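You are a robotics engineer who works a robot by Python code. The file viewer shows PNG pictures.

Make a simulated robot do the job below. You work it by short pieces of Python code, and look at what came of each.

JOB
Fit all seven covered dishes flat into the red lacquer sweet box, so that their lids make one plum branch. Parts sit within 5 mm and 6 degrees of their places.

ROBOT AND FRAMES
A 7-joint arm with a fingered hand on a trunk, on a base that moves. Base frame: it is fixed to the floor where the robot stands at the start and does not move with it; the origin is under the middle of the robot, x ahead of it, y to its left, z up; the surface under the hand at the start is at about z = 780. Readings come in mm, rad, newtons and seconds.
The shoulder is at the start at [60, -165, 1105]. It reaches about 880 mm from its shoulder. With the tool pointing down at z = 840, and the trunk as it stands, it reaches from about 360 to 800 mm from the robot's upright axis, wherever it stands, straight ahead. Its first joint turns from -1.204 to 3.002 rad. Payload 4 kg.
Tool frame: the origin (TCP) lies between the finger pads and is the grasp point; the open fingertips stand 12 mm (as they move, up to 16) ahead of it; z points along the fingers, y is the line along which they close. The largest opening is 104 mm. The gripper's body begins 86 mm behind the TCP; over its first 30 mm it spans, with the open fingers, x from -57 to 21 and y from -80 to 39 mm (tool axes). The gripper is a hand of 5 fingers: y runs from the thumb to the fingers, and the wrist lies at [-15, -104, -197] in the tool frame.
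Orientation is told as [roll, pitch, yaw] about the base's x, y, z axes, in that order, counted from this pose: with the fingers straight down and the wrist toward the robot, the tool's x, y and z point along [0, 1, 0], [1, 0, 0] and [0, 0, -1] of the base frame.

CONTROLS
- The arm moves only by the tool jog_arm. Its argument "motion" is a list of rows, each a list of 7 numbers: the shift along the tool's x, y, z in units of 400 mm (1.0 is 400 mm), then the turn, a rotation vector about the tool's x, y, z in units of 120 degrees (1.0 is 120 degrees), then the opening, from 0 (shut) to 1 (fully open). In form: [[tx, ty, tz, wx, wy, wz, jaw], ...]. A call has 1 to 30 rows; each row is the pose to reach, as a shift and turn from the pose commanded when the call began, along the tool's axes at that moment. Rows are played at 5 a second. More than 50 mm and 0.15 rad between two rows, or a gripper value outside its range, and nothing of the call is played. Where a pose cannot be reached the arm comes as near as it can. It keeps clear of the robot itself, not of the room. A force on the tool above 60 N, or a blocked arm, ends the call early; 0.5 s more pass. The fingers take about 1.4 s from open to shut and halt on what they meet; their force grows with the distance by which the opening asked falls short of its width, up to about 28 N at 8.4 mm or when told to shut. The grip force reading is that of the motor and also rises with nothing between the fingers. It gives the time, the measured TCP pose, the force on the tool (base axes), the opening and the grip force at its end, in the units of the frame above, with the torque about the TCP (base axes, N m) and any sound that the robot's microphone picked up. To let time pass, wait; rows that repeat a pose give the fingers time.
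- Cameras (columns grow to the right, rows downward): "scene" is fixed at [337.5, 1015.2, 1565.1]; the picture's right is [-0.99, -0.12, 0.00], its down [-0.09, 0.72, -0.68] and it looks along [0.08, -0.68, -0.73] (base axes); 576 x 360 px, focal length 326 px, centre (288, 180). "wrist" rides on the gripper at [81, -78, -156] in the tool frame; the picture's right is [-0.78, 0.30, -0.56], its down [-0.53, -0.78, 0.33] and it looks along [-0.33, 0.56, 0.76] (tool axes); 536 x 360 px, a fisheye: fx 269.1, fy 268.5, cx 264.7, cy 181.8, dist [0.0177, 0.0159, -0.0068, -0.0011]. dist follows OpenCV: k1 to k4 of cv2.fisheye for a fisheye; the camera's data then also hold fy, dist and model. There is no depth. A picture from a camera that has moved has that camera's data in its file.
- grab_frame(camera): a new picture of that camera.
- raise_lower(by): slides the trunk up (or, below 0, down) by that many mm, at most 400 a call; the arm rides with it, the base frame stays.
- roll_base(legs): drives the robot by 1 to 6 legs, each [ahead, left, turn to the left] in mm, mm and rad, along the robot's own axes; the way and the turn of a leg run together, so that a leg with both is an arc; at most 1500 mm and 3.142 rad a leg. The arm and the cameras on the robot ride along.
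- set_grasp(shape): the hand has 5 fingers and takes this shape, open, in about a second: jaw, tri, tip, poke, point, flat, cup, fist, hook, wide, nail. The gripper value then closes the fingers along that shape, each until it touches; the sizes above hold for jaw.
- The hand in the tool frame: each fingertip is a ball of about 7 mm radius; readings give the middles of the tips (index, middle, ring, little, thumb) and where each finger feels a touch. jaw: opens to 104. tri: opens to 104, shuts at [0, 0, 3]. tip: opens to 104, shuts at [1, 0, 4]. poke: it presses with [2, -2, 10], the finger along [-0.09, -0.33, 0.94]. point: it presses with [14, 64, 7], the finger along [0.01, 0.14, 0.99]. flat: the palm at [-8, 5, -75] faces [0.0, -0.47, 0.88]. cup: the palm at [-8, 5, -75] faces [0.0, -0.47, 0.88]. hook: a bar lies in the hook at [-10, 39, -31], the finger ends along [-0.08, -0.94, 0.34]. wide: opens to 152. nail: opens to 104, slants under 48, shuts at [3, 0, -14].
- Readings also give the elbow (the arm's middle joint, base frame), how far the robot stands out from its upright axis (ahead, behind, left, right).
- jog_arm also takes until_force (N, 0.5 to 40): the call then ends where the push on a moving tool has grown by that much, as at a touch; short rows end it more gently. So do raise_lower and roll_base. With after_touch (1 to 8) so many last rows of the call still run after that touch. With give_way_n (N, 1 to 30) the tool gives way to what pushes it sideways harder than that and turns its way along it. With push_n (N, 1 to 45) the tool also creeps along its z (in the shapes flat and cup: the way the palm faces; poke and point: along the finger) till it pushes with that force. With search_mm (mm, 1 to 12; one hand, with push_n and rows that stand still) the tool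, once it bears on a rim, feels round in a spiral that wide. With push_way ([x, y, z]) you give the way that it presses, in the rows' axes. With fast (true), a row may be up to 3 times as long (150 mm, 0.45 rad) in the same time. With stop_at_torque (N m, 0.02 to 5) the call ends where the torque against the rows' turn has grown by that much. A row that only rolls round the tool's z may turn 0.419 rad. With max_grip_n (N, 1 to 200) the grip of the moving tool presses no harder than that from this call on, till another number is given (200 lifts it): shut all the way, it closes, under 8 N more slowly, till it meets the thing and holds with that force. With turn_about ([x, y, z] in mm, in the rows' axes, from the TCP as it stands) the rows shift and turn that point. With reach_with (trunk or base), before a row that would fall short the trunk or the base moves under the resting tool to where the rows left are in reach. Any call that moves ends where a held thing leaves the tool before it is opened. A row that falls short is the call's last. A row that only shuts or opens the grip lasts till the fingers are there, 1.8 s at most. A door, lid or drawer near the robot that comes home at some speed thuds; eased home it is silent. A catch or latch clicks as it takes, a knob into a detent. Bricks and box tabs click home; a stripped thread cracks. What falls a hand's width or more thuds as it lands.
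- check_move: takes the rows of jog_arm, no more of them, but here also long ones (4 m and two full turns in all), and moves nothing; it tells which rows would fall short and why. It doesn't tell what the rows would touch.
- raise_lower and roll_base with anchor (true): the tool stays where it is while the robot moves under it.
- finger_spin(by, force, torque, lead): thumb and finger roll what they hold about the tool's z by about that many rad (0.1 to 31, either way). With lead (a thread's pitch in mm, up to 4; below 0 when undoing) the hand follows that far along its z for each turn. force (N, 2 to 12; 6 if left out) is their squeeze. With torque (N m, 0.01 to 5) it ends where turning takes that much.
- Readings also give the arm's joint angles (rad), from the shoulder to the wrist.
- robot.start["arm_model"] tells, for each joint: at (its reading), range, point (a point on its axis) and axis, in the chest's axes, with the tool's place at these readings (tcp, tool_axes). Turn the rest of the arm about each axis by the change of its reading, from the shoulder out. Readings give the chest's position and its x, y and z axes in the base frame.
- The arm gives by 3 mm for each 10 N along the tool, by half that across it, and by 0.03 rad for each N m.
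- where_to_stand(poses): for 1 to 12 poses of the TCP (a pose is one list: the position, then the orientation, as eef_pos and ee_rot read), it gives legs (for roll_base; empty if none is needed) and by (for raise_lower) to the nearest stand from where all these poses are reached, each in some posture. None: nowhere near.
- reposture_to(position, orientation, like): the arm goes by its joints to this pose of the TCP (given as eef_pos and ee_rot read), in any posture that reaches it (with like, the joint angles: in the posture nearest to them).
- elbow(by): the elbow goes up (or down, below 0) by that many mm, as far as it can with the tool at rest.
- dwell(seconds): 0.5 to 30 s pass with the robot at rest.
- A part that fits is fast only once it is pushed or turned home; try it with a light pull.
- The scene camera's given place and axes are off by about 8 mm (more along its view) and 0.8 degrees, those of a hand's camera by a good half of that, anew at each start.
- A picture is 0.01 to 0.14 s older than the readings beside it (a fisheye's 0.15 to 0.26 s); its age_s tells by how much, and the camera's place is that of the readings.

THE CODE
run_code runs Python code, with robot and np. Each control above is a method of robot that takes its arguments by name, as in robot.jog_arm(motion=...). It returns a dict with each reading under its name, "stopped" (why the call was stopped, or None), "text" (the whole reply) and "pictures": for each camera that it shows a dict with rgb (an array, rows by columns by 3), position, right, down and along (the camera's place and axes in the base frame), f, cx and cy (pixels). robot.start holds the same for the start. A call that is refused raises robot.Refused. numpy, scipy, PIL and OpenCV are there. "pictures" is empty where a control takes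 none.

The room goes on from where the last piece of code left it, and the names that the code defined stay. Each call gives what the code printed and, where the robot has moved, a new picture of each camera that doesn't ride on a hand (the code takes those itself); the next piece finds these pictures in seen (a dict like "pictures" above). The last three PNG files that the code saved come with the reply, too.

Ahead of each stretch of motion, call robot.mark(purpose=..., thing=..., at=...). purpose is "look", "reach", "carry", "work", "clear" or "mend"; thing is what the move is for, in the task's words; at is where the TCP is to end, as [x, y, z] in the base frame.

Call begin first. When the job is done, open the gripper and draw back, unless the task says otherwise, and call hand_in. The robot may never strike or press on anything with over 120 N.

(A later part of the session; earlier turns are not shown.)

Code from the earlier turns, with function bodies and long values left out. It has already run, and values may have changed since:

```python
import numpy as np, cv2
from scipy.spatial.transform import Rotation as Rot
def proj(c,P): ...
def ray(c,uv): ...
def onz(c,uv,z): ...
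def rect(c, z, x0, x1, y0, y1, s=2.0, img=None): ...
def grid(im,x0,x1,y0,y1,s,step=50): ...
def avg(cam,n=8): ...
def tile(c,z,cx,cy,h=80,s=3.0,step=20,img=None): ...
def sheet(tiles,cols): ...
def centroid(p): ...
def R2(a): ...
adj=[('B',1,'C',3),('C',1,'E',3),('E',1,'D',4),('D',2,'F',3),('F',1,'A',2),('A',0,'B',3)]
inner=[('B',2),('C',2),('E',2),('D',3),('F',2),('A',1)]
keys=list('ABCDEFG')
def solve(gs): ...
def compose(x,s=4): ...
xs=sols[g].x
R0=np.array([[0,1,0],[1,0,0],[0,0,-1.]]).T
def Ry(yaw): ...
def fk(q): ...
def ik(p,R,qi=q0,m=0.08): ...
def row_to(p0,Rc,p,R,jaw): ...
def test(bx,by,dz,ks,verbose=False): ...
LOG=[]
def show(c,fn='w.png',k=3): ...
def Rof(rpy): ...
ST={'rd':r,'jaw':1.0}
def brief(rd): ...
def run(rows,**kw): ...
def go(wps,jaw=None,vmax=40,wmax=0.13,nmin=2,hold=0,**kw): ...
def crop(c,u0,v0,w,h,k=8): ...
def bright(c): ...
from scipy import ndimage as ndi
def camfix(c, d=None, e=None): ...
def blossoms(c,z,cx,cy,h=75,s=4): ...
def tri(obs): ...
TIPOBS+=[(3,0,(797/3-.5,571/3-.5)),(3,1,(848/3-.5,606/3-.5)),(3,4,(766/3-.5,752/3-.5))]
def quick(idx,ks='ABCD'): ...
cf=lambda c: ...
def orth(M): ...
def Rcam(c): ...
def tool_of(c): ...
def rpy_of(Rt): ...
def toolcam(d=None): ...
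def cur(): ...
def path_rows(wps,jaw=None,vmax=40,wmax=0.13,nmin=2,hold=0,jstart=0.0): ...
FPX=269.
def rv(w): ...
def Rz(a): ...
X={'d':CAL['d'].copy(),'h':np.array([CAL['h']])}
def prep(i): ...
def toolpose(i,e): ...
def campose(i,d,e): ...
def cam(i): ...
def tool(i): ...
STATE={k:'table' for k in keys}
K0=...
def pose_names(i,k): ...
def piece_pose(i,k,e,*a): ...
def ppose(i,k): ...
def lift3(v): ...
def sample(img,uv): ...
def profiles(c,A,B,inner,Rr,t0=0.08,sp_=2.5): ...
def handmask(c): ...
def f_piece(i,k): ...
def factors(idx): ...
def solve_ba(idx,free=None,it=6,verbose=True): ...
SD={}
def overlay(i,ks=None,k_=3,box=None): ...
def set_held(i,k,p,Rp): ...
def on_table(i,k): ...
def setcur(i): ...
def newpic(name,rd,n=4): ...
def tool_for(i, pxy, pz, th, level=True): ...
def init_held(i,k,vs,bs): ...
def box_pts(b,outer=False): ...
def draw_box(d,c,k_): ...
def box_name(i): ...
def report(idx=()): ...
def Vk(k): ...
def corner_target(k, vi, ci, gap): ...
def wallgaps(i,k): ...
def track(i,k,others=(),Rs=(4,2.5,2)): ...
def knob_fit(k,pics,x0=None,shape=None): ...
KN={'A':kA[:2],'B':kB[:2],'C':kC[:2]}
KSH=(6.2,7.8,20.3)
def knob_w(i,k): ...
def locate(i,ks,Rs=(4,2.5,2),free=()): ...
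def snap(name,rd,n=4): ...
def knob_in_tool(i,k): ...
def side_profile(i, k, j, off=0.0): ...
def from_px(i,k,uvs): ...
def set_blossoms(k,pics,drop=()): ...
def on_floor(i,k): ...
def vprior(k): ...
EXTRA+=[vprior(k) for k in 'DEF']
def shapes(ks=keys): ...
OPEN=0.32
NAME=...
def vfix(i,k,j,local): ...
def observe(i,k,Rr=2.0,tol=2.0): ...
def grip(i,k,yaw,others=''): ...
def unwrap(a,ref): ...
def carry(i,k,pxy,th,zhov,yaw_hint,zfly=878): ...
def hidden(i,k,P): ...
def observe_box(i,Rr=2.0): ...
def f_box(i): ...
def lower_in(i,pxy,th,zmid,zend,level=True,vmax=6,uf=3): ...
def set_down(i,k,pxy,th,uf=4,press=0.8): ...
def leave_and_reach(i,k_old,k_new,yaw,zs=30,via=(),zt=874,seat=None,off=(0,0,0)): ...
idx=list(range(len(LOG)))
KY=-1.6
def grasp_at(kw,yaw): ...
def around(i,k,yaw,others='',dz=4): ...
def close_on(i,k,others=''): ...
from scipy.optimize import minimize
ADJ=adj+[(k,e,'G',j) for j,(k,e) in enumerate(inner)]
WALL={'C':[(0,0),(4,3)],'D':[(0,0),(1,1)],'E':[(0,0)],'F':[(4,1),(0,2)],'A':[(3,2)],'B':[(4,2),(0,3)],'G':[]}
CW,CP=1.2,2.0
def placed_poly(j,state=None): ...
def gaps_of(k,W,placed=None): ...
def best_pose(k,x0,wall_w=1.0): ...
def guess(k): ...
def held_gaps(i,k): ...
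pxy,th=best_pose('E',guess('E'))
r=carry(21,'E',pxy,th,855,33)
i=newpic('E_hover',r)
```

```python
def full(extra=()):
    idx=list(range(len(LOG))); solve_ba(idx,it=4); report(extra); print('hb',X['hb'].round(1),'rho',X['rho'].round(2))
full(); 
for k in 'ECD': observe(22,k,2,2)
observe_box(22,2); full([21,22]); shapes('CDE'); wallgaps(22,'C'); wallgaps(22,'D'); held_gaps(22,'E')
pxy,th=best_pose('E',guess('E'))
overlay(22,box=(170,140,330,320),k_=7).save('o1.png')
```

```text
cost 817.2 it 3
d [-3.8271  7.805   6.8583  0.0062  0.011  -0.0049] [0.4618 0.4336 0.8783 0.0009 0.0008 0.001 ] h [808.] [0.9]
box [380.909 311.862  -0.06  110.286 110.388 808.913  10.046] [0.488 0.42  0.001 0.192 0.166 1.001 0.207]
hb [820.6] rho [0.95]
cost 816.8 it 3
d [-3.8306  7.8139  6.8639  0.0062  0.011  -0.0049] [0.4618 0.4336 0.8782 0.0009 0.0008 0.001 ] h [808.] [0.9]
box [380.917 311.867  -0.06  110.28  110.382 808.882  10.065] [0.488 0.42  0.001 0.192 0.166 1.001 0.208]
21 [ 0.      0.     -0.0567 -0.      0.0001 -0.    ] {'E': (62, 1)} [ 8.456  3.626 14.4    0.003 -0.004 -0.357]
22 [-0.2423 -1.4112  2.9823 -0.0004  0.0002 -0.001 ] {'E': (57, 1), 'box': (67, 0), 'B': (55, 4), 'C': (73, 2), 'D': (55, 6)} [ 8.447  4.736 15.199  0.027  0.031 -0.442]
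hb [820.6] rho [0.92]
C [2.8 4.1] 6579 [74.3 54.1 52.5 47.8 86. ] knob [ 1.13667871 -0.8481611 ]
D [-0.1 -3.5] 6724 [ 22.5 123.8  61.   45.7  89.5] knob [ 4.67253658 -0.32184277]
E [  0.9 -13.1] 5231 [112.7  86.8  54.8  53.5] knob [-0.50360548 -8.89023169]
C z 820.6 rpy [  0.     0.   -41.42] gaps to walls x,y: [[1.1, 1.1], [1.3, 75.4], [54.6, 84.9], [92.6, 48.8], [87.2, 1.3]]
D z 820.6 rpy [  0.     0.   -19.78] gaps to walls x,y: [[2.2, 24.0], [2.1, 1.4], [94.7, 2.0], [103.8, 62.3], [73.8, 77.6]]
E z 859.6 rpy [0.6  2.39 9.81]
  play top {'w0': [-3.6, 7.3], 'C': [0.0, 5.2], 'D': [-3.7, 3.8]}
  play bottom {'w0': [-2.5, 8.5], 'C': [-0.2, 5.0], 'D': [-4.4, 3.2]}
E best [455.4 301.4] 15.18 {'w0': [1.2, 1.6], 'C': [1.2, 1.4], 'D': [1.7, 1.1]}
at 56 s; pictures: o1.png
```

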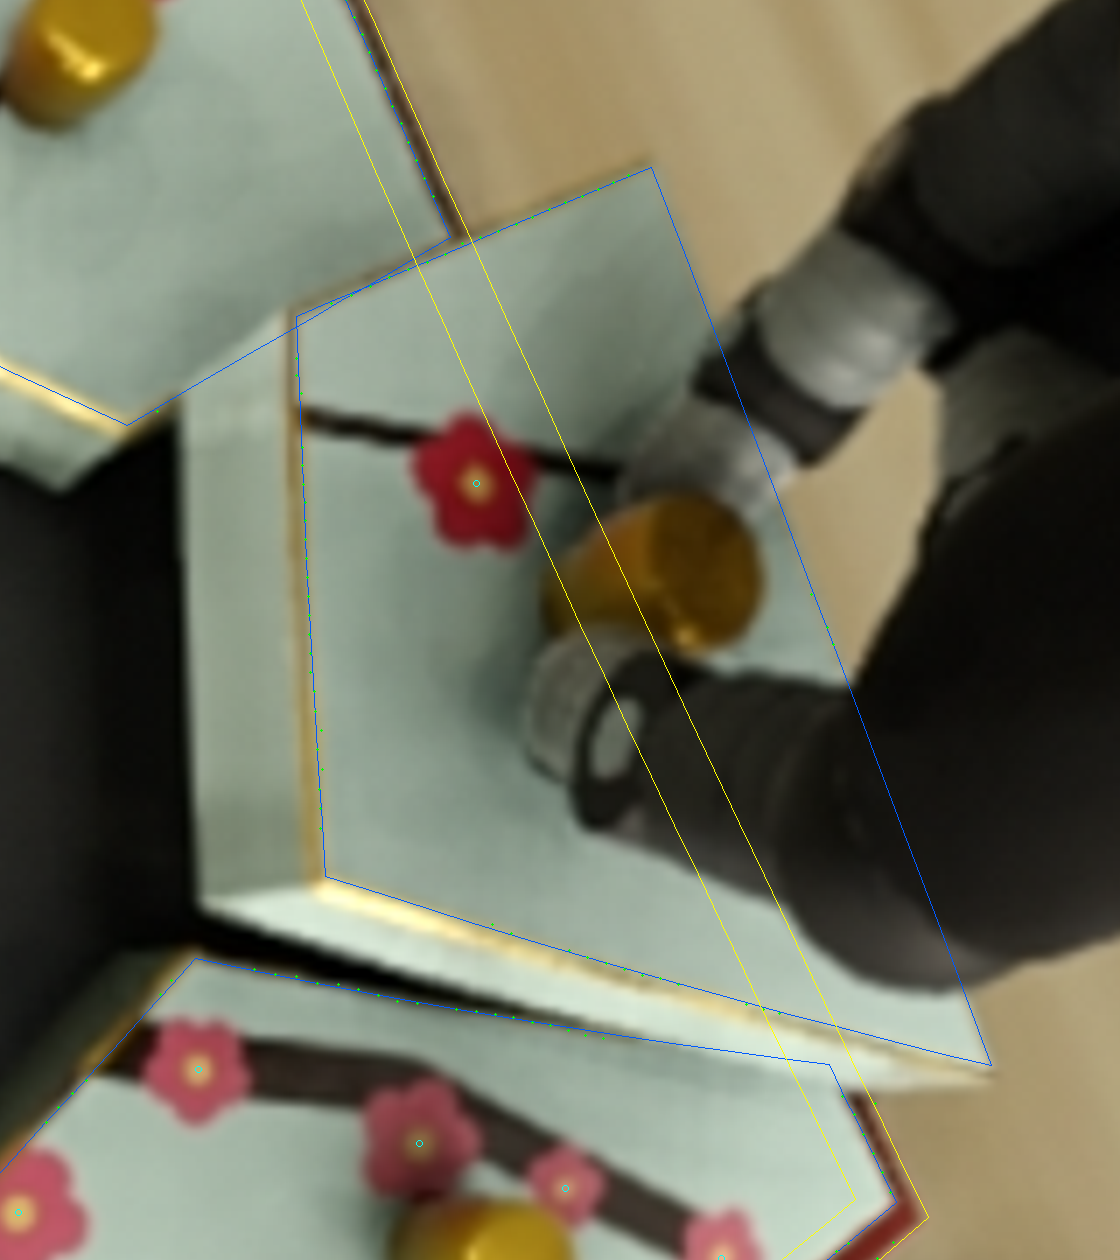

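```python
X['ot']=np.array([0.9,27.0])
def offset_poly(V,o):
    T=np.roll(V,-1,0)-V; T/=np.linalg.norm(T,axis=1)[:,None]; N=np.c_[-T[:,1],T[:,0]]; Np=np.roll(N,1,0)
    return V+o*(N+Np)/(1+(N*Np).sum(1))[:,None]
def observe_bottom(i,k,Rr=2.0):
    c=cam(i); p,Rp=ppose(i,k); Vb=offset_poly(Vk(k),X['ot'][0]); V=np.c_[Vb,np.full(len(Vb),-X['ot'][1])]@Rp.T+p; m=handmask(c); E=[];UV=[]
    for j in range(len(V)):
        A,B=V[j],V[(j+1)%len(V)]; inn=np.cross(B-A,Rp[:,2]); inn/=np.linalg.norm(inn); inn*=np.sign(inn@(p-A))
        if -((c['position']-A)@inn)/(c['position'][2]-A[2])<0.17: continue
        o=profiles(c,A,B,inn,Rr,0.1)
        if o is None: continue
        uv,N,s,pr,ok,P=o
        if not ok.any(): continue
        ok&=~hidden(i,k,P)
        for kk in keys:
            if kk!=k and LOG[i]['state'][kk] not in('table','held'):
                pp,RR=ppose(i,kk); hull=proj(c,lift3(Vk(kk))@RR.T+pp).astype(np.float32)
                ok&=np.array([cv2.pointPolygonTest(hull,(float(u),float(v)),True)<-3 for u,v in uv])
        sig=pr[...,1]; g=-np.gradient(sig,axis=1)*4; w=np.nonzero(np.abs(s)<=Rr)[0]
        for n in np.nonzero(ok)[0]:
            if m[int(uv[n,1]),int(uv[n,0])]: continue
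            a=w[np.argmax(g[n,w])]; ci=pr[n,a-8]; co=pr[n,a+8]
            if a in(w[0],w[-1]) or ci[1]<50 or co[1]>0.45*ci[1] or ci[1]<0.97*ci[0] or co[0]>1.4*co[1]+4: continue
            ww=np.clip(g[n,a-4:a+5]-0.5*g[n,a],0,None); E.append(j); UV.append(uv[n]+N[n]*(s[a-4:a+5]*ww).sum()/ww.sum())
    if len(E)<5: LOG[i]['obs'].pop(k+'b',None); return
    UV=np.array(UV); LOG[i]['obs'][k+'b']=dict(E=np.array(E),UV=UV,ray=ray(c['unit'],UV),bi=[])
def f_bottom(i,k):
    o=LOG[i]['obs'][k+'b']
    def f(d,e,V,ot,*a):
        cp,Rm=campose(i,d,e); p,Rp=piece_pose(i,k,e,*a); M=Rm.T@Rp; t=Rm.T@(p-cp)-M[:,2]*ot[1]
        W=offset_poly(V.reshape(-1,2),ot[0])@M[:,:2].T+t; n=np.cross(W,np.roll(W,-1,0)); n/=np.linalg.norm(n,axis=1)[:,None]
        return (o['ray']*n[o['E']]).sum(1)*FPX/0.45
    return (f,['d',f'e{i}','V'+k,'ot']+pose_names(i,k),True)
def factors(idx):
    F=[(lambda d:d/np.array([4,4,4,.006,.006,.006]),['d'],False),(lambda a:(a-[0.9,27])/[1,3],['ot'],False)]
    for i,f_,uv in TIPOBS[:5]:
        F.append((lambda d,i=i,f_=f_,uv=uv:(proj(toolcam(d),LOG[i]['tips'][f_])-uv)/1.5,['d'],False))
    for i in idx:
        sg=np.array([.8,.8,1.0,.0012,.0012,.0012])*(4 if i==0 else 1)
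        F.append((lambda e,sg=sg:e/sg,[f'e{i}'],False))
        for k in LOG[i]['obs']: F.append(f_piece(i,k) if k in keys else f_box(i) if k=='box' else f_bottom(i,k[0]))
    return F+EXTRA
for Rr in(3,2):
    for j in range(5,len(LOG)):
        for k in keys:
            if LOG[j]['state'][k]!='table' and k in LOG[j]['obs']: observe_bottom(j,k,Rr)
    full()
print(X['ot'],SD['ot'],X['g22'].round(3),SD['g22'].round(3))
for j in range(len(LOG)):
    for k in keys:
        if k+'b' in LOG[j]['obs']:
            f,ns,_=f_bottom(j,k); rr=f(*[X[n] for n in ns])*0.45; E=LOG[j]['obs'][k+'b']['E']; print(j,k,{int(e):(int((E==e).sum()),round(float(np.median(rr[E==e])),2)) for e in np.unique(E)},end='; ')
print(); shapes('CDE'); held_gaps(22,'E'); pxy,th=best_pose('E',guess('E'))
def track(i,k,others=(),Rs=(4,2.5,2),free=()):
    gp=X[f'g{i}'].copy()
    prior=(lambda g:(g-gp)/np.array([3,3,3,.05,.05,.05]),[f'g{i}'],False); EXTRA.append(prior)
    for Rr in Rs:
        observe(i,k,Rr,Rr+1); observe_box(i,Rr)
        if Rr<3: observe_bottom(i,k,Rr)
        for o_ in others:
            observe(i,o_,min(Rr,3),3)
            if Rr<3 and LOG[i]['state'][o_]!='table': observe_bottom(i,o_,Rr)
        solve_ba([i],free=[f'g{i}',f'e{i}',*free],verbose=False)
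    EXTRA.remove(prior)
    print(i,'e',X[f'e{i}'].round(4),'g',X[f'g{i}'].round(3),SD[f'g{i}'].round(3),{k:(len(o['E']),len(o['bi'])) for k,o in LOG[i]['obs'].items()})
```

```text
cost 832.7 it 3
d [-3.9028  7.7621  6.9035  0.0062  0.0111 -0.0051] [0.4669 0.4488 0.9211 0.001  0.0008 0.0011] h [808.] [1.]
box [380.952 311.902  -0.06  110.302 110.405 808.824  10.054] [0.52  0.445 0.001 0.203 0.179 1.035 0.209]
hb [820.6] rho [0.78]
cost 824.8 it 3
d [-3.9022  7.7621  6.904   0.0062  0.0111 -0.0051] [0.4669 0.4488 0.9211 0.001  0.0008 0.0011] h [808.] [1.]
box [380.952 311.902  -0.06  110.302 110.405 808.825  10.054] [0.52  0.445 0.001 0.203 0.179 1.035 0.209]
hb [820.6] rho [0.78]
[ 1.35419792 25.09902796] [0.11392305 0.31055284] [ 8.842  4.172 14.252  0.035  0.046 -0.444] [0.405 0.473 1.061 0.006 0.008 0.004]
5 C {3: (20, -0.13), 4: (24, 0.03)}; 6 C {3: (21, 0.01)}; 7 C {3: (20, -0.13)}; 8 C {3: (19, -0.0)}; 9 C {3: (21, 0.04)}; 10 C {3: (21, 0.07)}; 11 C {3: (21, 0.08)}; 16 C {2: (19, 0.01), 3: (15, -0.03)}; 16 D {2: (26, -0.11), 3: (20, 0.05)}; 17 C {2: (21, 0.11), 3: (16, -0.04)}; 17 D {2: (26, -0.04)}; 18 C {2: (22, 0.06), 3: (16, -0.04)}; 18 D {2: (15, 0.08)}; 22 C {2: (19, 0.07), 3: (15, 0.0)}; 22 E {1: (7, 0.05), 2: (23, -0.08)}; 
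C [2.7 4.1] 6570 [74.2 54.2 52.7 47.4 86. ] knob [ 1.13667871 -0.8481611 ]
D [-0.2 -3.4] 6722 [ 22.5 123.7  60.8  45.8  89.4] knob [ 4.67253658 -0.32184277]
E [  0.9 -13.1] 5221 [112.7  87.1  54.4  53.5] knob [-0.50360548 -8.89023169]
E z 860.7 rpy [0.64 3.35 9.72]
  play top {'w0': [-2.9, 8.2], 'C': [-0.0, 5.3], 'D': [-4.3, 3.7]}
  play bottom {'w0': [-1.2, 9.8], 'C': [-0.2, 5.0], 'D': [-5.3, 2.7]}
E best [455.4 301.3] 15.21 {'w0': [1.4, 1.6], 'C': [1.4, 1.5], 'D': [1.6, 1.2]}
at 56 s; pictures: none, as the robot has not moved
```

```python
def hold_prior(i,ig,k):
    def kp(g,zc): return g[:3]+R0.T@rv([g[3],g[4],0])@Rz(g[5])@np.r_[KN[k],zc]
    def f(g,g0): zc=g0[2]-3.5; return (kp(g,zc)-kp(g0,zc)-[0,0,0.3])/np.array([0.6,0.8,0.6])
    return (f,[f'g{i}',f'g{ig}'],False)
EXTRA.append(hold_prior(22,21,'E')); solve_ba([22],free=['g22','e22']); print(X['g22'].round(3)); held_gaps(22,'E')
hb=X['hb'][0]
def move_held(i,pxy,z,th,level=True,vmax=5,**kw):
    pa,rp=tool_for(i,pxy,z,th,level); setcur(i); y=unwrap(np.degrees(rp[2]),np.degrees(ST['pose'][1][2]))
    print('step',(pa-cur()[0]).round(1),np.degrees(rp-ST['pose'][1]).round(2))
    return go([(pa,y,rp[:2])],vmax=vmax,wmax=0.03,**kw)
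r=move_held(22,pxy,hb+29.5,th)
def look_held(name,rd,k,ig,others,free=()):
    i=newpic(name,rd); EXTRA.append(hold_prior(i,ig,k)); track(i,k,others,Rs=(5,3,2,2),free=free); knob_in_tool(i,k); held_gaps(i,k); return i
i=look_held('E_low',r,'E',21,'BCD'); overlay(i,box=(170,140,330,320),k_=6).save('o1.png')
```

```text
cost 67.2 it 2
[ 8.83   4.176 14.278  0.036  0.045 -0.444]
E z 860.7 rpy [0.69 3.32 9.73]
  play top {'w0': [-2.9, 8.2], 'C': [0.0, 5.3], 'D': [-4.3, 3.7]}
  play bottom {'w0': [-1.3, 9.8], 'C': [-0.2, 5.0], 'D': [-5.3, 2.7]}
step [ -0.8  -0.1 -10.5] [-2.05 -2.71  5.54]
t 57.2 pos [457.7, 292.0, 861.3] rot [-1.89 -2.69 41.08] F [-0.6, -0.9, -1.4] T [0.02, 0.01, 0.01] w 14.7 g 7.6 stop None
    fingertips: [[1.3, 11.4, 3.0], [-7.9, -1.8, -58.9], [-24.8, -4.4, -64.9], [-37.3, -4.9, -71.0], [0.7, -13.9, 3.3]] | touch: [[1.7, 7.3, 4.0], -, -, -, [1.7, -8.9, 3.3]] | joint angles: [0.677, 0.991, -0.916, 1.927, 1.026, -0.902, 0.072] | joints allow a turn about the tool's z of: [2.618, -3.142]
23 e [-1.0822 -1.2183 -0.4537 -0.0024 -0.0007 -0.011 ] g [ 9.043  3.514 13.666  0.054  0.041 -0.419] [0.099 0.159 0.304 0.006 0.009 0.004] {'E': (65, 1), 'box': (46, 0), 'B': (42, 4), 'C': (68, 2), 'D': (65, 4), 'Eb': (24, 0), 'Cb': (35, 0), 'Db': (12, 0)}
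knob axis at the fingertips, tool frame [ 0.58 -0.14  3.68] height over lid 10.3
E z 846.5 rpy [ 1.26  0.26 16.31]
  play top {'w0': [3.2, 1.3], 'C': [1.7, 0.9], 'D': [2.1, 0.1]}
  play bottom {'w0': [3.5, 1.6], 'C': [1.2, 0.3], 'D': [2.4, 0.3]}
at 57 s; pictures: scene, o1.png
```

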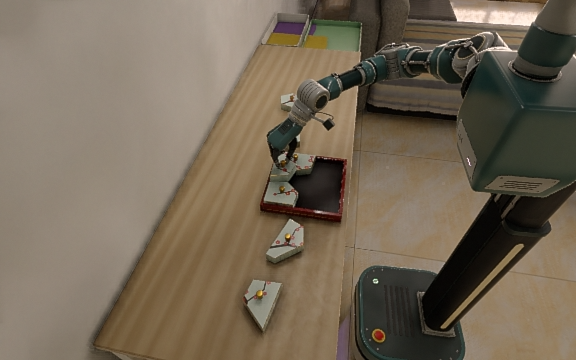

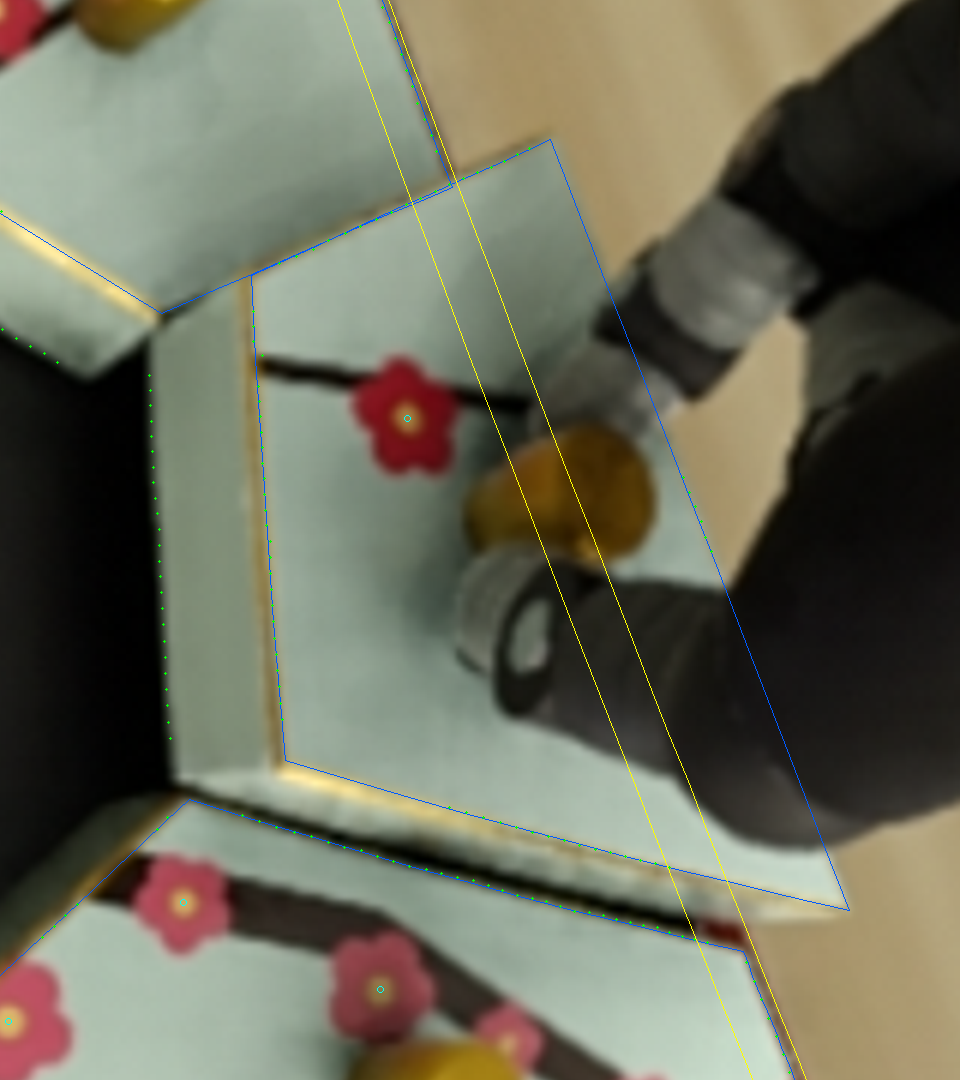

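```python
g=robot.grab_frame(camera='wrist')['pictures']['wrist']; a=g['rgb'].astype(np.float32); b=LOG[23]['rgb']
a*=b.mean()/a.mean(); print(np.abs(ndi.gaussian_filter((a-b).mean(-1),1)).max(),g['position'],LOG[23]['position'],g['age_s'])
i=look_held('E_low2',r,'E',21,'BCD')
```

```text
1.3505133 [ 337.2  302.1 1010. ] [ 337.2  302.1 1010. ] 0.175
24 e [-1.0814 -1.2138 -0.4621 -0.0024 -0.0006 -0.0111] g [ 9.052  3.487 13.632  0.053  0.04  -0.419] [0.1   0.159 0.305 0.006 0.009 0.004] {'E': (64, 1), 'box': (48, 0), 'B': (41, 4), 'C': (68, 2), 'D': (65, 4), 'Eb': (24, 0), 'Cb': (35, 0), 'Db': (13, 0)}
knob axis at the fingertips, tool frame [ 0.6  -0.18  3.67] height over lid 10.2
E z 846.5 rpy [ 1.25  0.2  16.34]
  play top {'w0': [3.2, 1.3], 'C': [1.8, 0.8], 'D': [2.2, 0.1]}
  play bottom {'w0': [3.5, 1.6], 'C': [1.2, 0.3], 'D': [2.4, 0.3]}
at 57 s; pictures: none, as the robot has not moved
```

```python
for n in('g24','e24'): X.pop(n)
EXTRA.pop(); LOG.pop()
r=robot.dwell(seconds=0.5); ST['rd']=r; brief(r)
i=look_held('E_low2',r,'E',21,'BCD'); print(LOG[i]['position'])
```

```text
t 57.7 pos [457.7, 291.9, 861.2] rot [-1.89 -2.69 41.08] F [-0.4, -0.3, -1.5] T [-0.02, -0.04, 0.01] w 14.7 g 7.6 stop None
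    mean force: [-0.22, 0.04, -1.23] | fingertips: [[1.3, 11.4, 3.0], [-7.9, -1.8, -58.9], [-24.8, -4.4, -64.9], [-37.3, -4.9, -71.0], [0.7, -13.9, 3.3]] | touch: [[1.1, 6.6, 3.9], -, -, -, [2.0, -9.4, 3.3]] | joint angles: [0.677, 0.993, -0.916, 1.927, 1.026, -0.902, 0.072]
24 e [-1.0156 -0.6846 -0.4087 -0.0014 -0.0029 -0.0017] g [ 9.004  3.599 13.835  0.066  0.024 -0.411] [0.086 0.142 0.267 0.005 0.005 0.002] {'E': (67, 1), 'box': (50, 0), 'B': (41, 4), 'C': (71, 2), 'D': (65, 4), 'Eb': (31, 0), 'Cb': (35, 0), 'Db': (13, 0)}
knob axis at the fingertips, tool frame [ 0.38 -0.17  3.86] height over lid 10.4
E z 846.2 rpy [ 2.32 -0.51 17.35]
  play top {'w0': [3.8, -0.1], 'C': [1.6, -0.3], 'D': [3.9, 0.2]}
  play bottom {'w0': [4.0, 0.0], 'C': [0.5, -1.4], 'D': [4.7, 1.0]}
[ 337.2  302.  1009.9]
at 58 s; pictures: scene
```

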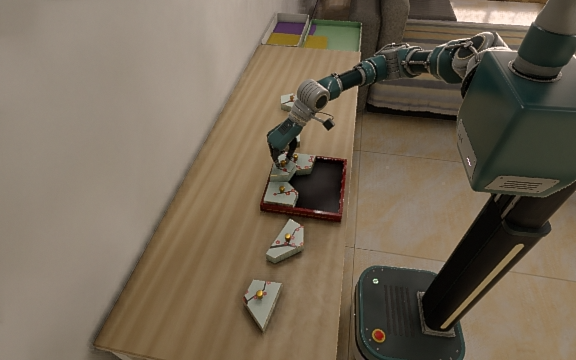

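```python
def lower_in(i,pxy,th,zmid,zend,level=True,vmax=5,uf=3):
    pa,rp=tool_for(i,pxy,zmid,th,level); pb,_=tool_for(i,pxy,zend,th,level); setcur(i); y=unwrap(np.degrees(rp[2]),np.degrees(ST['pose'][1][2]))
    print('step',(pa-cur()[0]).round(1),np.degrees(rp-ST['pose'][1]).round(2))
    return go([(pa,y,rp[:2]),(pb,y,rp[:2])],vmax=vmax,wmax=0.022,until_force=uf,hold=1)
pxy,th=best_pose('E',guess('E'))
r=lower_in(24,pxy,th,847,hb+5,uf=2.5)
i=look_held('E_in',r,'E',21,'BCD'); overlay(i,box=(170,110,350,320),k_=5).save('o1.png')
```

```text
E best [455.4 301.3] 15.21 {'w0': [1.4, 1.6], 'C': [1.4, 1.5], 'D': [1.6, 1.2]}
step [0.7 0.3 1.1] [-1.92  1.4  -2.08]
t 60.2 pos [456.9, 292.1, 841.3] rot [-3.61 -1.32 39.02] F [-0.1, 0.6, -1.4] T [-0.01, 0.04, -0.01] w 14.7 g 7.4 stop None
    fingertips: [[1.3, 11.4, 3.0], [-7.9, -1.8, -58.9], [-24.8, -4.4, -64.9], [-37.3, -4.9, -71.0], [0.7, -13.9, 3.3]] | touch: [[1.4, 6.7, 3.1], -, -, -, [0.5, -9.1, 2.4]] | joint angles: [0.653, 0.962, -0.935, 1.916, 0.916, -0.915, 0.134] | joints allow a turn about the tool's z of: [2.269, -3.142]
25 e [-1.2121 -0.1278  2.1156  0.0002 -0.0021 -0.0017] g [ 9.451  3.322 12.822  0.09   0.003 -0.404] [0.096 0.152 0.3   0.007 0.01  0.004] {'E': (67, 1), 'box': (44, 0), 'B': (29, 2), 'C': (94, 2), 'D': (32, 4), 'Eb': (19, 0), 'Cb': (39, 0), 'Db': (11, 0)}
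knob axis at the fingertips, tool frame [ 0.62 -0.61  3.74] height over lid 9.8
E z 827.3 rpy [ 1.81 -0.57 15.83]
  play top {'w0': [2.3, 1.3], 'C': [1.1, 0.7], 'D': [2.4, 1.0]}
  play bottom {'w0': [2.4, 1.4], 'C': [0.3, -0.2], 'D': [3.1, 1.7]}
at 60 s; pictures: scene, o1.png
```

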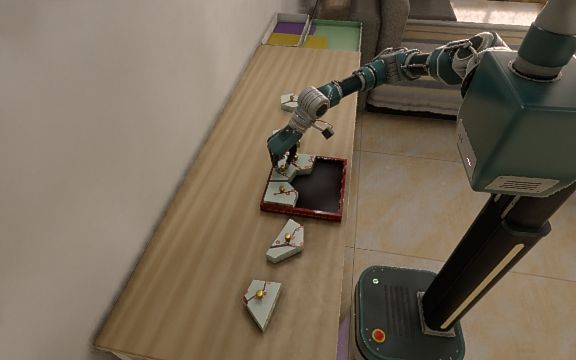

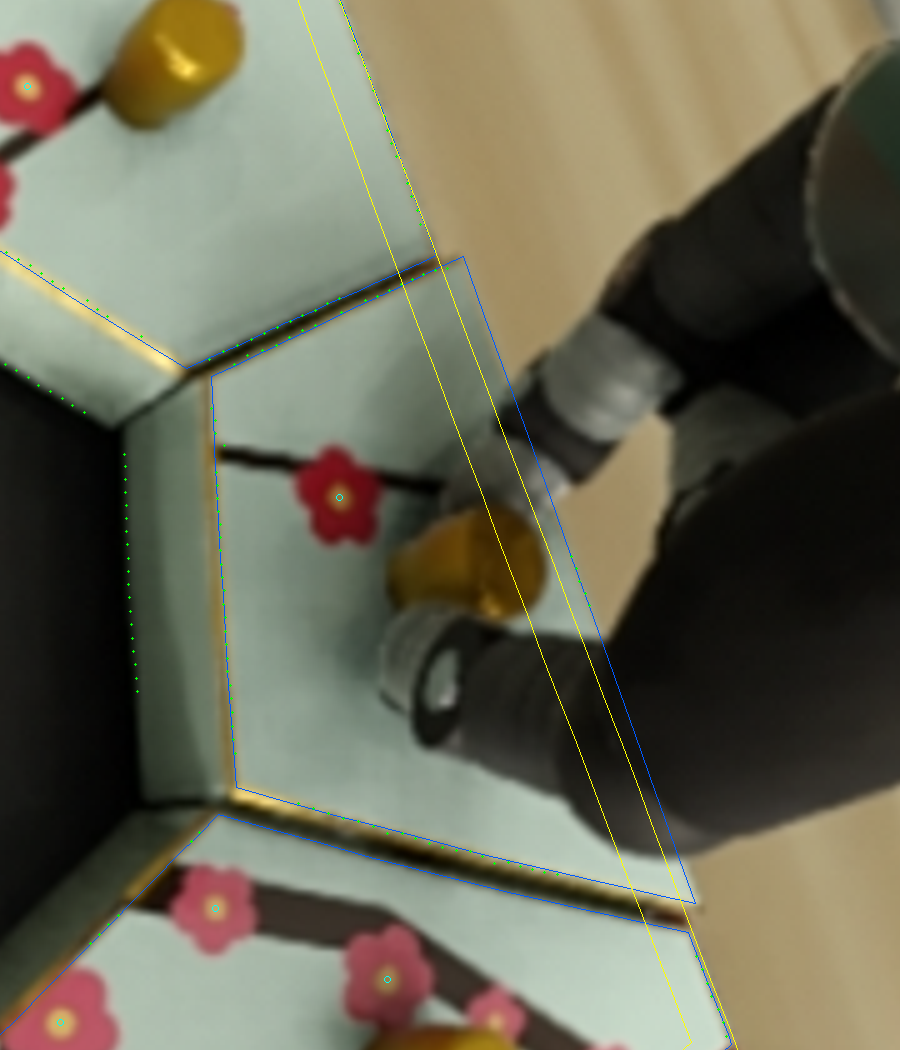

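```python
def set_down(i,k,pxy,th,uf=4,press=1.0):
    p,Rp=ppose(i,k); setcur(i); p0,_=cur(); rp0=ST['pose'][1]
    da=(th-np.arctan2(Rp[1,0],Rp[0,0])+np.pi)%(2*np.pi)-np.pi
    Rf=Rz(th)@Rp.T; pf=p0+Rf@(p-p0)   # where the lid comes to lie once the floor has levelled it
    dp=np.r_[pxy-pf[:2],0]; dz=X['hb'][0]-pf[2]; print('step',dp.round(2),round(np.degrees(da),2),round(dz,1))
    y=np.degrees(rp0[2]+da)
    return go([(p0+dp+[0,0,dz*0.6],y,rp0[:2]),(p0+dp+[0,0,dz-press],y,rp0[:2])],vmax=2.5,nmin=4,until_force=uf,hold=1)
pxy,th=best_pose('E',guess('E'),0.2)
r=set_down(25,'E',pxy,th)
i=look_held('E_down',r,'E',21,'BCD'); overlay(i,box=(170,110,350,320),k_=5).save('o1.png')
```

```text
E best [456.3 301. ] 15.29 {'w0': [0.5, 0.5], 'C': [1.8, 1.9], 'D': [2.1, 1.6]}
step [ 1.43 -0.24  0.  ] -0.54 -6.4
t 61.5 pos [458.0, 293.5, 834.4] rot [-3.78 -1.43 38.27] F [0.0, 0.8, 1.0] T [-0.01, 0.03, -0.01] w 14.7 g 7.4 stop None
    fingertips: [[1.3, 11.4, 3.0], [-7.9, -1.8, -58.9], [-24.8, -4.4, -64.9], [-37.3, -4.9, -71.0], [0.6, -15.1, 3.0]] | touch: [[1.6, 6.7, 2.7], -, -, -, [1.0, -8.8, 3.0]] | joint angles: [0.642, 0.953, -0.935, 1.904, 0.892, -0.908, 0.15] | joints allow a turn about the tool's z of: [1.745, -3.142]
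26 e [-0.1104 -1.0084 -0.1406 -0.0009 -0.0026 -0.0008] g [ 9.648  2.83  12.6    0.088  0.017 -0.398] [0.131 0.19  0.337 0.007 0.011 0.004] {'E': (68, 1), 'box': (43, 0), 'B': (31, 1), 'C': (102, 2), 'D': (34, 4), 'Cb': (40, 0), 'Db': (10, 0)}
knob axis at the fingertips, tool frame [ 0.83 -0.92  3.64] height over lid 9.6
E z 821.1 rpy [ 1.36  0.02 15.39]
  play top {'w0': [0.8, 0.7], 'C': [1.4, 1.4], 'D': [2.4, 1.7]}
  play bottom {'w0': [1.0, 0.9], 'C': [0.8, 0.8], 'D': [2.7, 2.1]}
at 62 s; pictures: scene, o1.png
```

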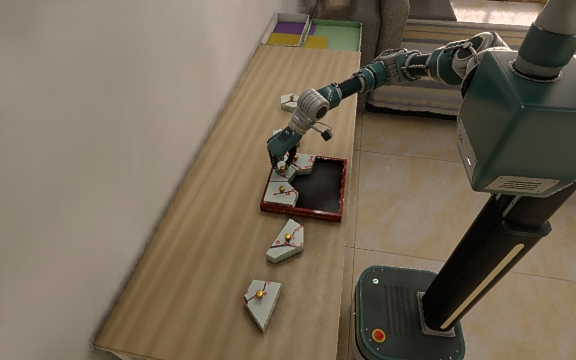

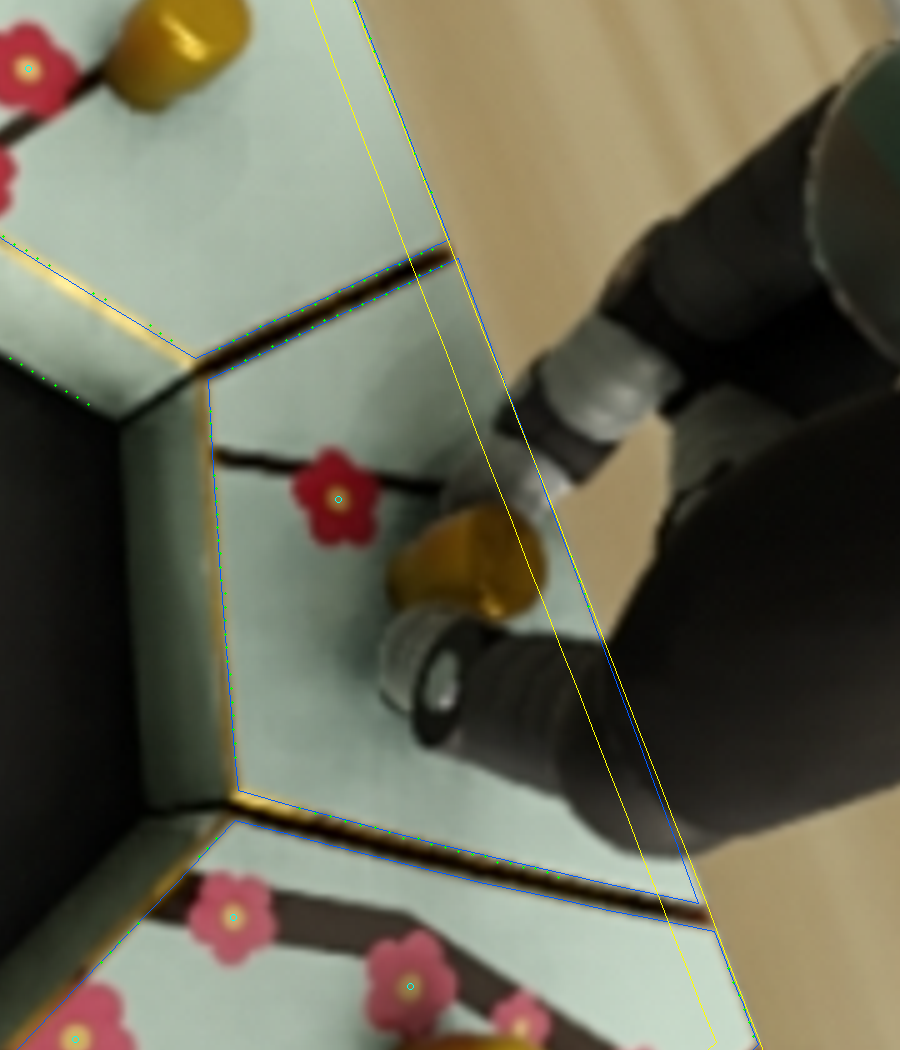

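```python
full(); shapes()
setcur(26); p0,Rc=cur()
def seqtest(k,yaw):
    g=guess(k); kw=K0[k]+KN.get(k,0); kt=g[:2]+R2(g[2])@KN.get(k,np.zeros(2)); y=np.radians(yaw); d=g[2]
    if k=='F': d=d%(2*np.pi)
    y0=ST['pose'][1][2]
    P=[([*(p0[:2]+kw)/2,875],(y0+y)/2),([*kw,870],y),([*kw,823],y),([*kw,890],y),([*(kw+kt)/2,895],y+d/2),([*kt,890],y+d),([*kt,835],y+d)]
    t=robot.check_move(motion=[row_to(p0,Rc,p,Ry(a),0.3) for p,a in P])['text'].split('\nfingertips')[0]
    q=np.array(ST['rd']['joint angles']); ch=np.array(ST['rd']['chest position']); out=[]
    for p,a in P:
        q,e=ik(np.array(p)-ch,Ry(a),q); out.append(q.round(2))
    print(k,yaw,round(np.degrees(y+d)),t,'\n  ',out[2],out[-1])
for y in(-60,-80,-100): seqtest('F',y)
for k in 'ABF': d=centroid(Vk(k))[0]-KN[k]; print(k,d.round(1),np.degrees(np.arctan2(d[1],d[0])).round())
```

```text
cost 1150.7 it 3
d [-4.0715  7.4845  6.3567  0.0052  0.0116 -0.0051] [0.4578 0.4297 0.8591 0.0009 0.0007 0.001 ] h [808.5] [0.9]
box [380.65  312.2    -0.06  110.3   110.438 809.528   9.864] [0.484 0.4   0.001 0.181 0.16  0.955 0.197]
hb [820.9] rho [0.8]
A [-2.5  0.5] 5694 [ 82.1  52.   71.  112.9] knob [ 1.40022993 -1.32209687]
B [ 3.6 -5.5] 6565 [127.3  46.5  55.5  85.8  25.7] knob [ 3.29131846 -3.13506966]
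C [2.3 4.2] 6557 [74.3 53.9 52.8 47.3 85.9] knob [ 1.13667871 -0.8481611 ]
D [-0.6 -3.1] 6722 [ 23.  123.4  60.8  45.7  89.1] knob [ 4.67253658 -0.32184277]
E [  0.5 -12.8] 5219 [112.8  87.1  54.4  53.4] knob [-0.50360548 -8.89023169]
F [ 5.3 -4.6] 7394 [70.3 71.8 40.6 60.6 89.6] knob [  3.1377961  -10.26729524]
G [ 0. -0.] 6663 [57.2 51.  61.5 40.7 42.4 53.7] knob None
F -60 103 every row is in reach 
   [ 0.53  0.91 -0.72  1.74  0.37 -1.61  1.59] [ 0.49  1.1  -0.78  1.89  1.73 -1.27 -1.3 ]
F -80 83 every row is in reach 
   [ 0.61  0.81 -0.74  1.63  0.35 -1.83  1.83] [ 0.48  1.23 -0.86  2.    1.68 -0.96 -0.99]
F -100 63 every row is in reach 
   [ 1.02  0.86 -1.31  1.48  0.78 -1.84  2.33] [ 0.97  1.37 -1.51  2.11  1.49 -0.59 -0.49]
A [-3.9  1.9] 155.0
B [ 0.3 -2.4] -82.0
F [2.2 5.7] 69.0
at 62 s; pictures: scene
```

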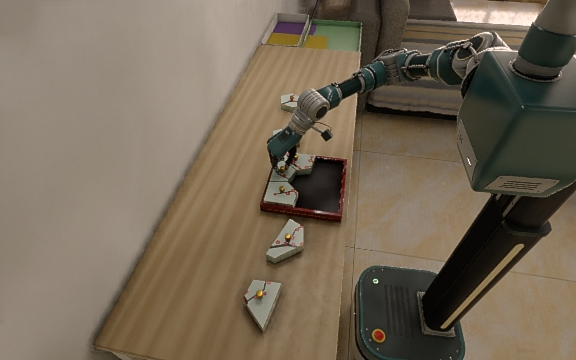

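```python
def leave_and_reach(i,k_old,k_new,yaw,zs=32,via=(),zt=874,off=(0,0,0)):
    p,Rp=ppose(i,k_old); nm=f'p{k_old}{i}'; X[nm]=np.r_[p[:2],np.arctan2(Rp[1,0],Rp[0,0])]
    setcur(i); p0,Rc=cur(); y0=np.degrees(ST['pose'][1][2]); rp0=ST['pose'][1][:2]
    kw=np.r_[K0[k_new]+KN[k_new],X['h'][0]]; pg=grasp_at(kw,yaw); u=(pg-p0)*[1,1,0]
    wps=[(p0+[0,0,22],y0,rp0*0.7),(p0*[1,1,0]+0.12*u+[0,0,zt],y0+0.1*(yaw-y0)),*via,(p0*[1,1,0]+0.85*u+[0,0,zt],y0+0.88*(yaw-y0)),(pg+[0,0,zs]+off,yaw)]
    ST['jaw']=OPEN; rows=path_rows(wps,vmax=38,wmax=0.13,hold=1)
    chk=robot.check_move(motion=rows)['text']
    if not chk.startswith('every row'): print(chk); ST['jaw']=0; return None
    robot.mark(purpose='clear',thing='covered dish in the box',at=[p0[0],p0[1],p0[2]+25])
    run([[0,0,0,0,0,0,OPEN]]); STATE[k_old]=nm
    robot.mark(purpose='reach',thing=NAME[k_new],at=pg.tolist())
    return run(rows)
r=leave_and_reach(26,'E','F',-80)
i=newpic('F_in',r); locate(i,'F',Rs=(6,4,2.5)); overlay(i).save('o1.png')
```

```text
t 63.2 pos [457.8, 293.4, 834.4] rot [-3.78 -1.32 38.16] F [0.2, 0.6, 1.9] T [-0.03, 0.12, -0.04] w 37.1 g 0.0 stop None
    mean force: [0.18, 0.23, 1.26] | fingertips: [[-0.3, 23.2, 3.7], [-8.2, -3.8, -48.0], [-24.7, -7.0, -56.4], [-36.4, -7.5, -61.8], [-0.3, -28.1, 3.2]] | touch: [-, -, -, -, [3.7, -31.2, 12.5]] | joint angles: [0.644, 0.951, -0.937, 1.904, 0.892, -0.909, 0.15] | joints allow a turn about the tool's z of: [1.745, -3.142]
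t 67.6 pos [466.8, 88.1, 857.1] rot [  0.06  -0.34 -80.39] F [-1.5, 0.6, -0.6] T [-0.01, 0.0, -0.02] w 34.2 g 0.1 stop None
    fingertips: [[-0.3, 23.2, 3.7], [-8.7, -3.8, -47.4], [-24.7, -7.0, -56.4], [-36.4, -7.5, -61.8], [0.2, -25.0, 2.3]] | joint angles: [0.614, 0.81, -0.663, 1.698, 0.333, -1.925, 1.773] | joints allow a turn about the tool's z of: [1.222, -4.538]
27 e [-0.6523  3.7833  0.9861  0.0006  0.0015  0.0031] {'F': (107, 3)} tool [466.8  91.1 856.9] [ -0.05  -0.32 -80.13] []
at 68 s; pictures: scene, o1.png
```

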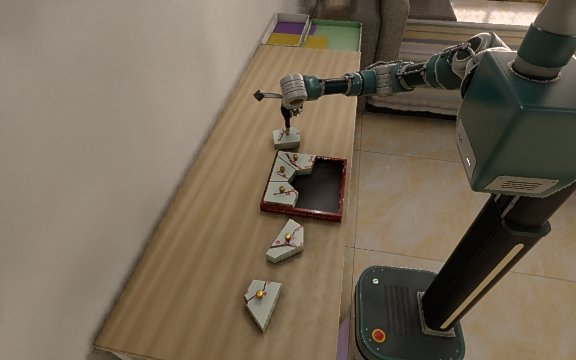

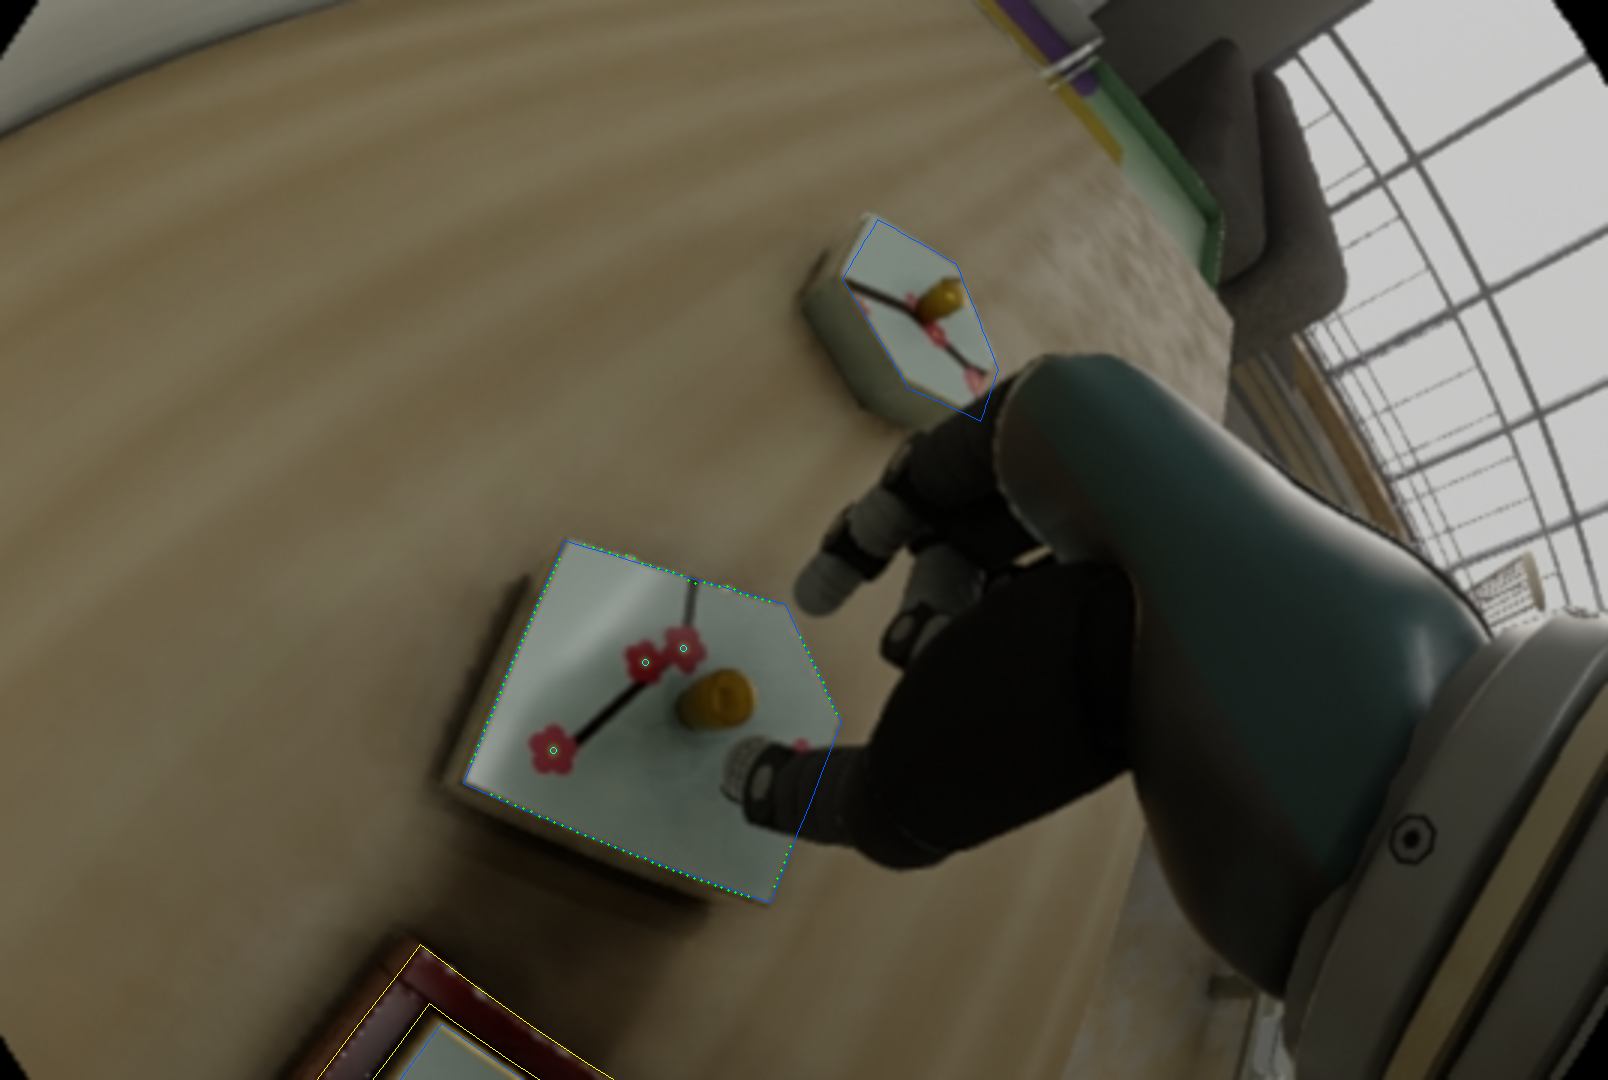

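```python
for Rr in(2.5,2):
    observe(27,'F',Rr,3); full([27])
KN['F']=knob_fit('F',[0,16,27],KN['F'],KSH)[:2]; shapes('F')
def grasp_at(kw,yaw): return np.array(kw)+[0,0,15.5]-Ry(np.radians(yaw))@np.array([0.35,KY,0])
def around(i,k,yaw,others='',dz=4):
    kw=knob_w(i,k); pg=grasp_at(kw,yaw)+[0,0,dz]; setcur(i); print('to',pg.round(1),'from',cur()[0].round(1))
    rd=run(path_rows([(pg,yaw)],vmax=10,nmin=4,hold=1))
    j=newpic(k+'_around',rd); locate(j,k+others); knob_in_tool(j,k); return j
def close_on(i,k,others=''):
    p,Rp=ppose(i,k); tp,Rt=tool(i); kt=Rt.T@(p+Rp@np.r_[KN[k],12.2]-tp); d=kt-[0.35,KY,3.5]; d[1]*=0.6; print('shift',d.round(2))
    row=[*(d/400),0,0,0,ST['jaw']]; 
    rd=run([row[:6]+[0.26],row[:6]+[0.2],row[:6]+[0.0]],max_grip_n=7.5); STATE[k]='held'; X[f'g{i}']=np.zeros(6)
    j=newpic(k+'_grip',rd); X.pop(f'g{i}')
    if others: locate(j,others)
    set_held(j,k,p,Rp); EXTRA.append(on_table(j,k)); track(j,k,others,Rs=(5,3,2)); knob_in_tool(j,k); return j
i=around(27,'F',-80)
i=close_on(i,'F'); IG=i; overlay(i).save('o1.png')
```

```text
cost 1193.4 it 3
d [-3.7926  8.0947  5.8956  0.0057  0.0113 -0.0058] [0.449  0.3973 0.7594 0.0009 0.0007 0.001 ] h [808.6] [0.8]
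box [380.303 311.502  -0.059 110.416 110.557 809.603   9.874] [0.387 0.332 0.001 0.176 0.155 0.916 0.196]
27 [-0.5211  2.176   0.5707  0.0003  0.0005  0.0012] {'F': (107, 3)} []
hb [821.] rho [0.83]
cost 1194.7 it 3
d [-3.7915  8.0941  5.8894  0.0057  0.0113 -0.0058] [0.449  0.3973 0.7594 0.0009 0.0007 0.001 ] h [808.6] [0.8]
box [380.297 311.503  -0.059 110.416 110.557 809.606   9.875] [0.386 0.332 0.001 0.176 0.155 0.916 0.196]
27 [-0.5153  2.1837  0.5798  0.0003  0.0005  0.0012] {'F': (109, 3)} []
hb [821.] rho [0.83]
F knob [  2.65 -10.     6.2    7.8   20.3 ] [22, 15, 35] 0.39
F [ 5.2 -5.5] 7362 [70.8 71.4 40.  60.9 89.1] knob [ 2.64592509 -9.99631997]
to [467.6  90.4 828.1] from [466.9  89.5 856.5]
t 68.8 pos [466.1, 90.9, 829.6] rot [  0.06   0.4  -79.98] F [0.1, 0.1, 0.6] T [-0.01, 0.01, 0.01] w 34.2 g 0.0 stop None
    fingertips: [[-0.3, 23.2, 3.7], [-8.7, -3.8, -47.4], [-24.7, -7.0, -56.4], [-36.4, -7.5, -61.8], [0.2, -25.0, 2.3]] | joint angles: [0.592, 0.798, -0.695, 1.655, 0.328, -1.859, 1.803] | joints allow a turn about the tool's z of: [1.222, -4.538]
28 e [ 0.7438 -0.0349  1.8331 -0.     -0.0006 -0.0021] {'F': (104, 3)} tool [468.   89.3 828.3] [ -0.08   0.19 -80.22] []
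knob axis at the fingertips, tool frame [ 0.15 -2.69  3.51] height over lid 16.3
shift [-0.19 -0.65  4.06]
t 70.7 pos [467.0, 91.4, 825.6] rot [  0.06   0.29 -79.98] F [-0.1, 0.0, 0.2] T [0.01, -0.02, -0.01] w 13.7 g 7.5 stop None
    mean force: [0.08, -0.12, 0.04] | fingertips: [[1.3, 10.1, 4.1], [-8.9, -4.5, -48.5], [-24.7, -7.0, -56.4], [-36.2, -7.7, -62.0], [-0.2, -16.4, 2.8]] | touch: [[1.0, 6.0, 3.9], -, -, -, [0.3, -9.3, 3.2]] | joint angles: [0.586, 0.796, -0.696, 1.651, 0.325, -1.852, 1.805] | joints allow a turn about the tool's z of: [1.222, -4.538]
29 e [ 0.     -0.     -0.1728 -0.0001  0.0002 -0.    ] g [ -0.196 -13.789  15.187   0.006  -0.004   1.406] [0.097 0.12  0.276 0.004 0.004 0.002] {'F': (95, 3)}
knob axis at the fingertips, tool frame [ 0.71 -3.54  3.53] height over lid 11.6
at 71 s; pictures: scene, o1.png
```

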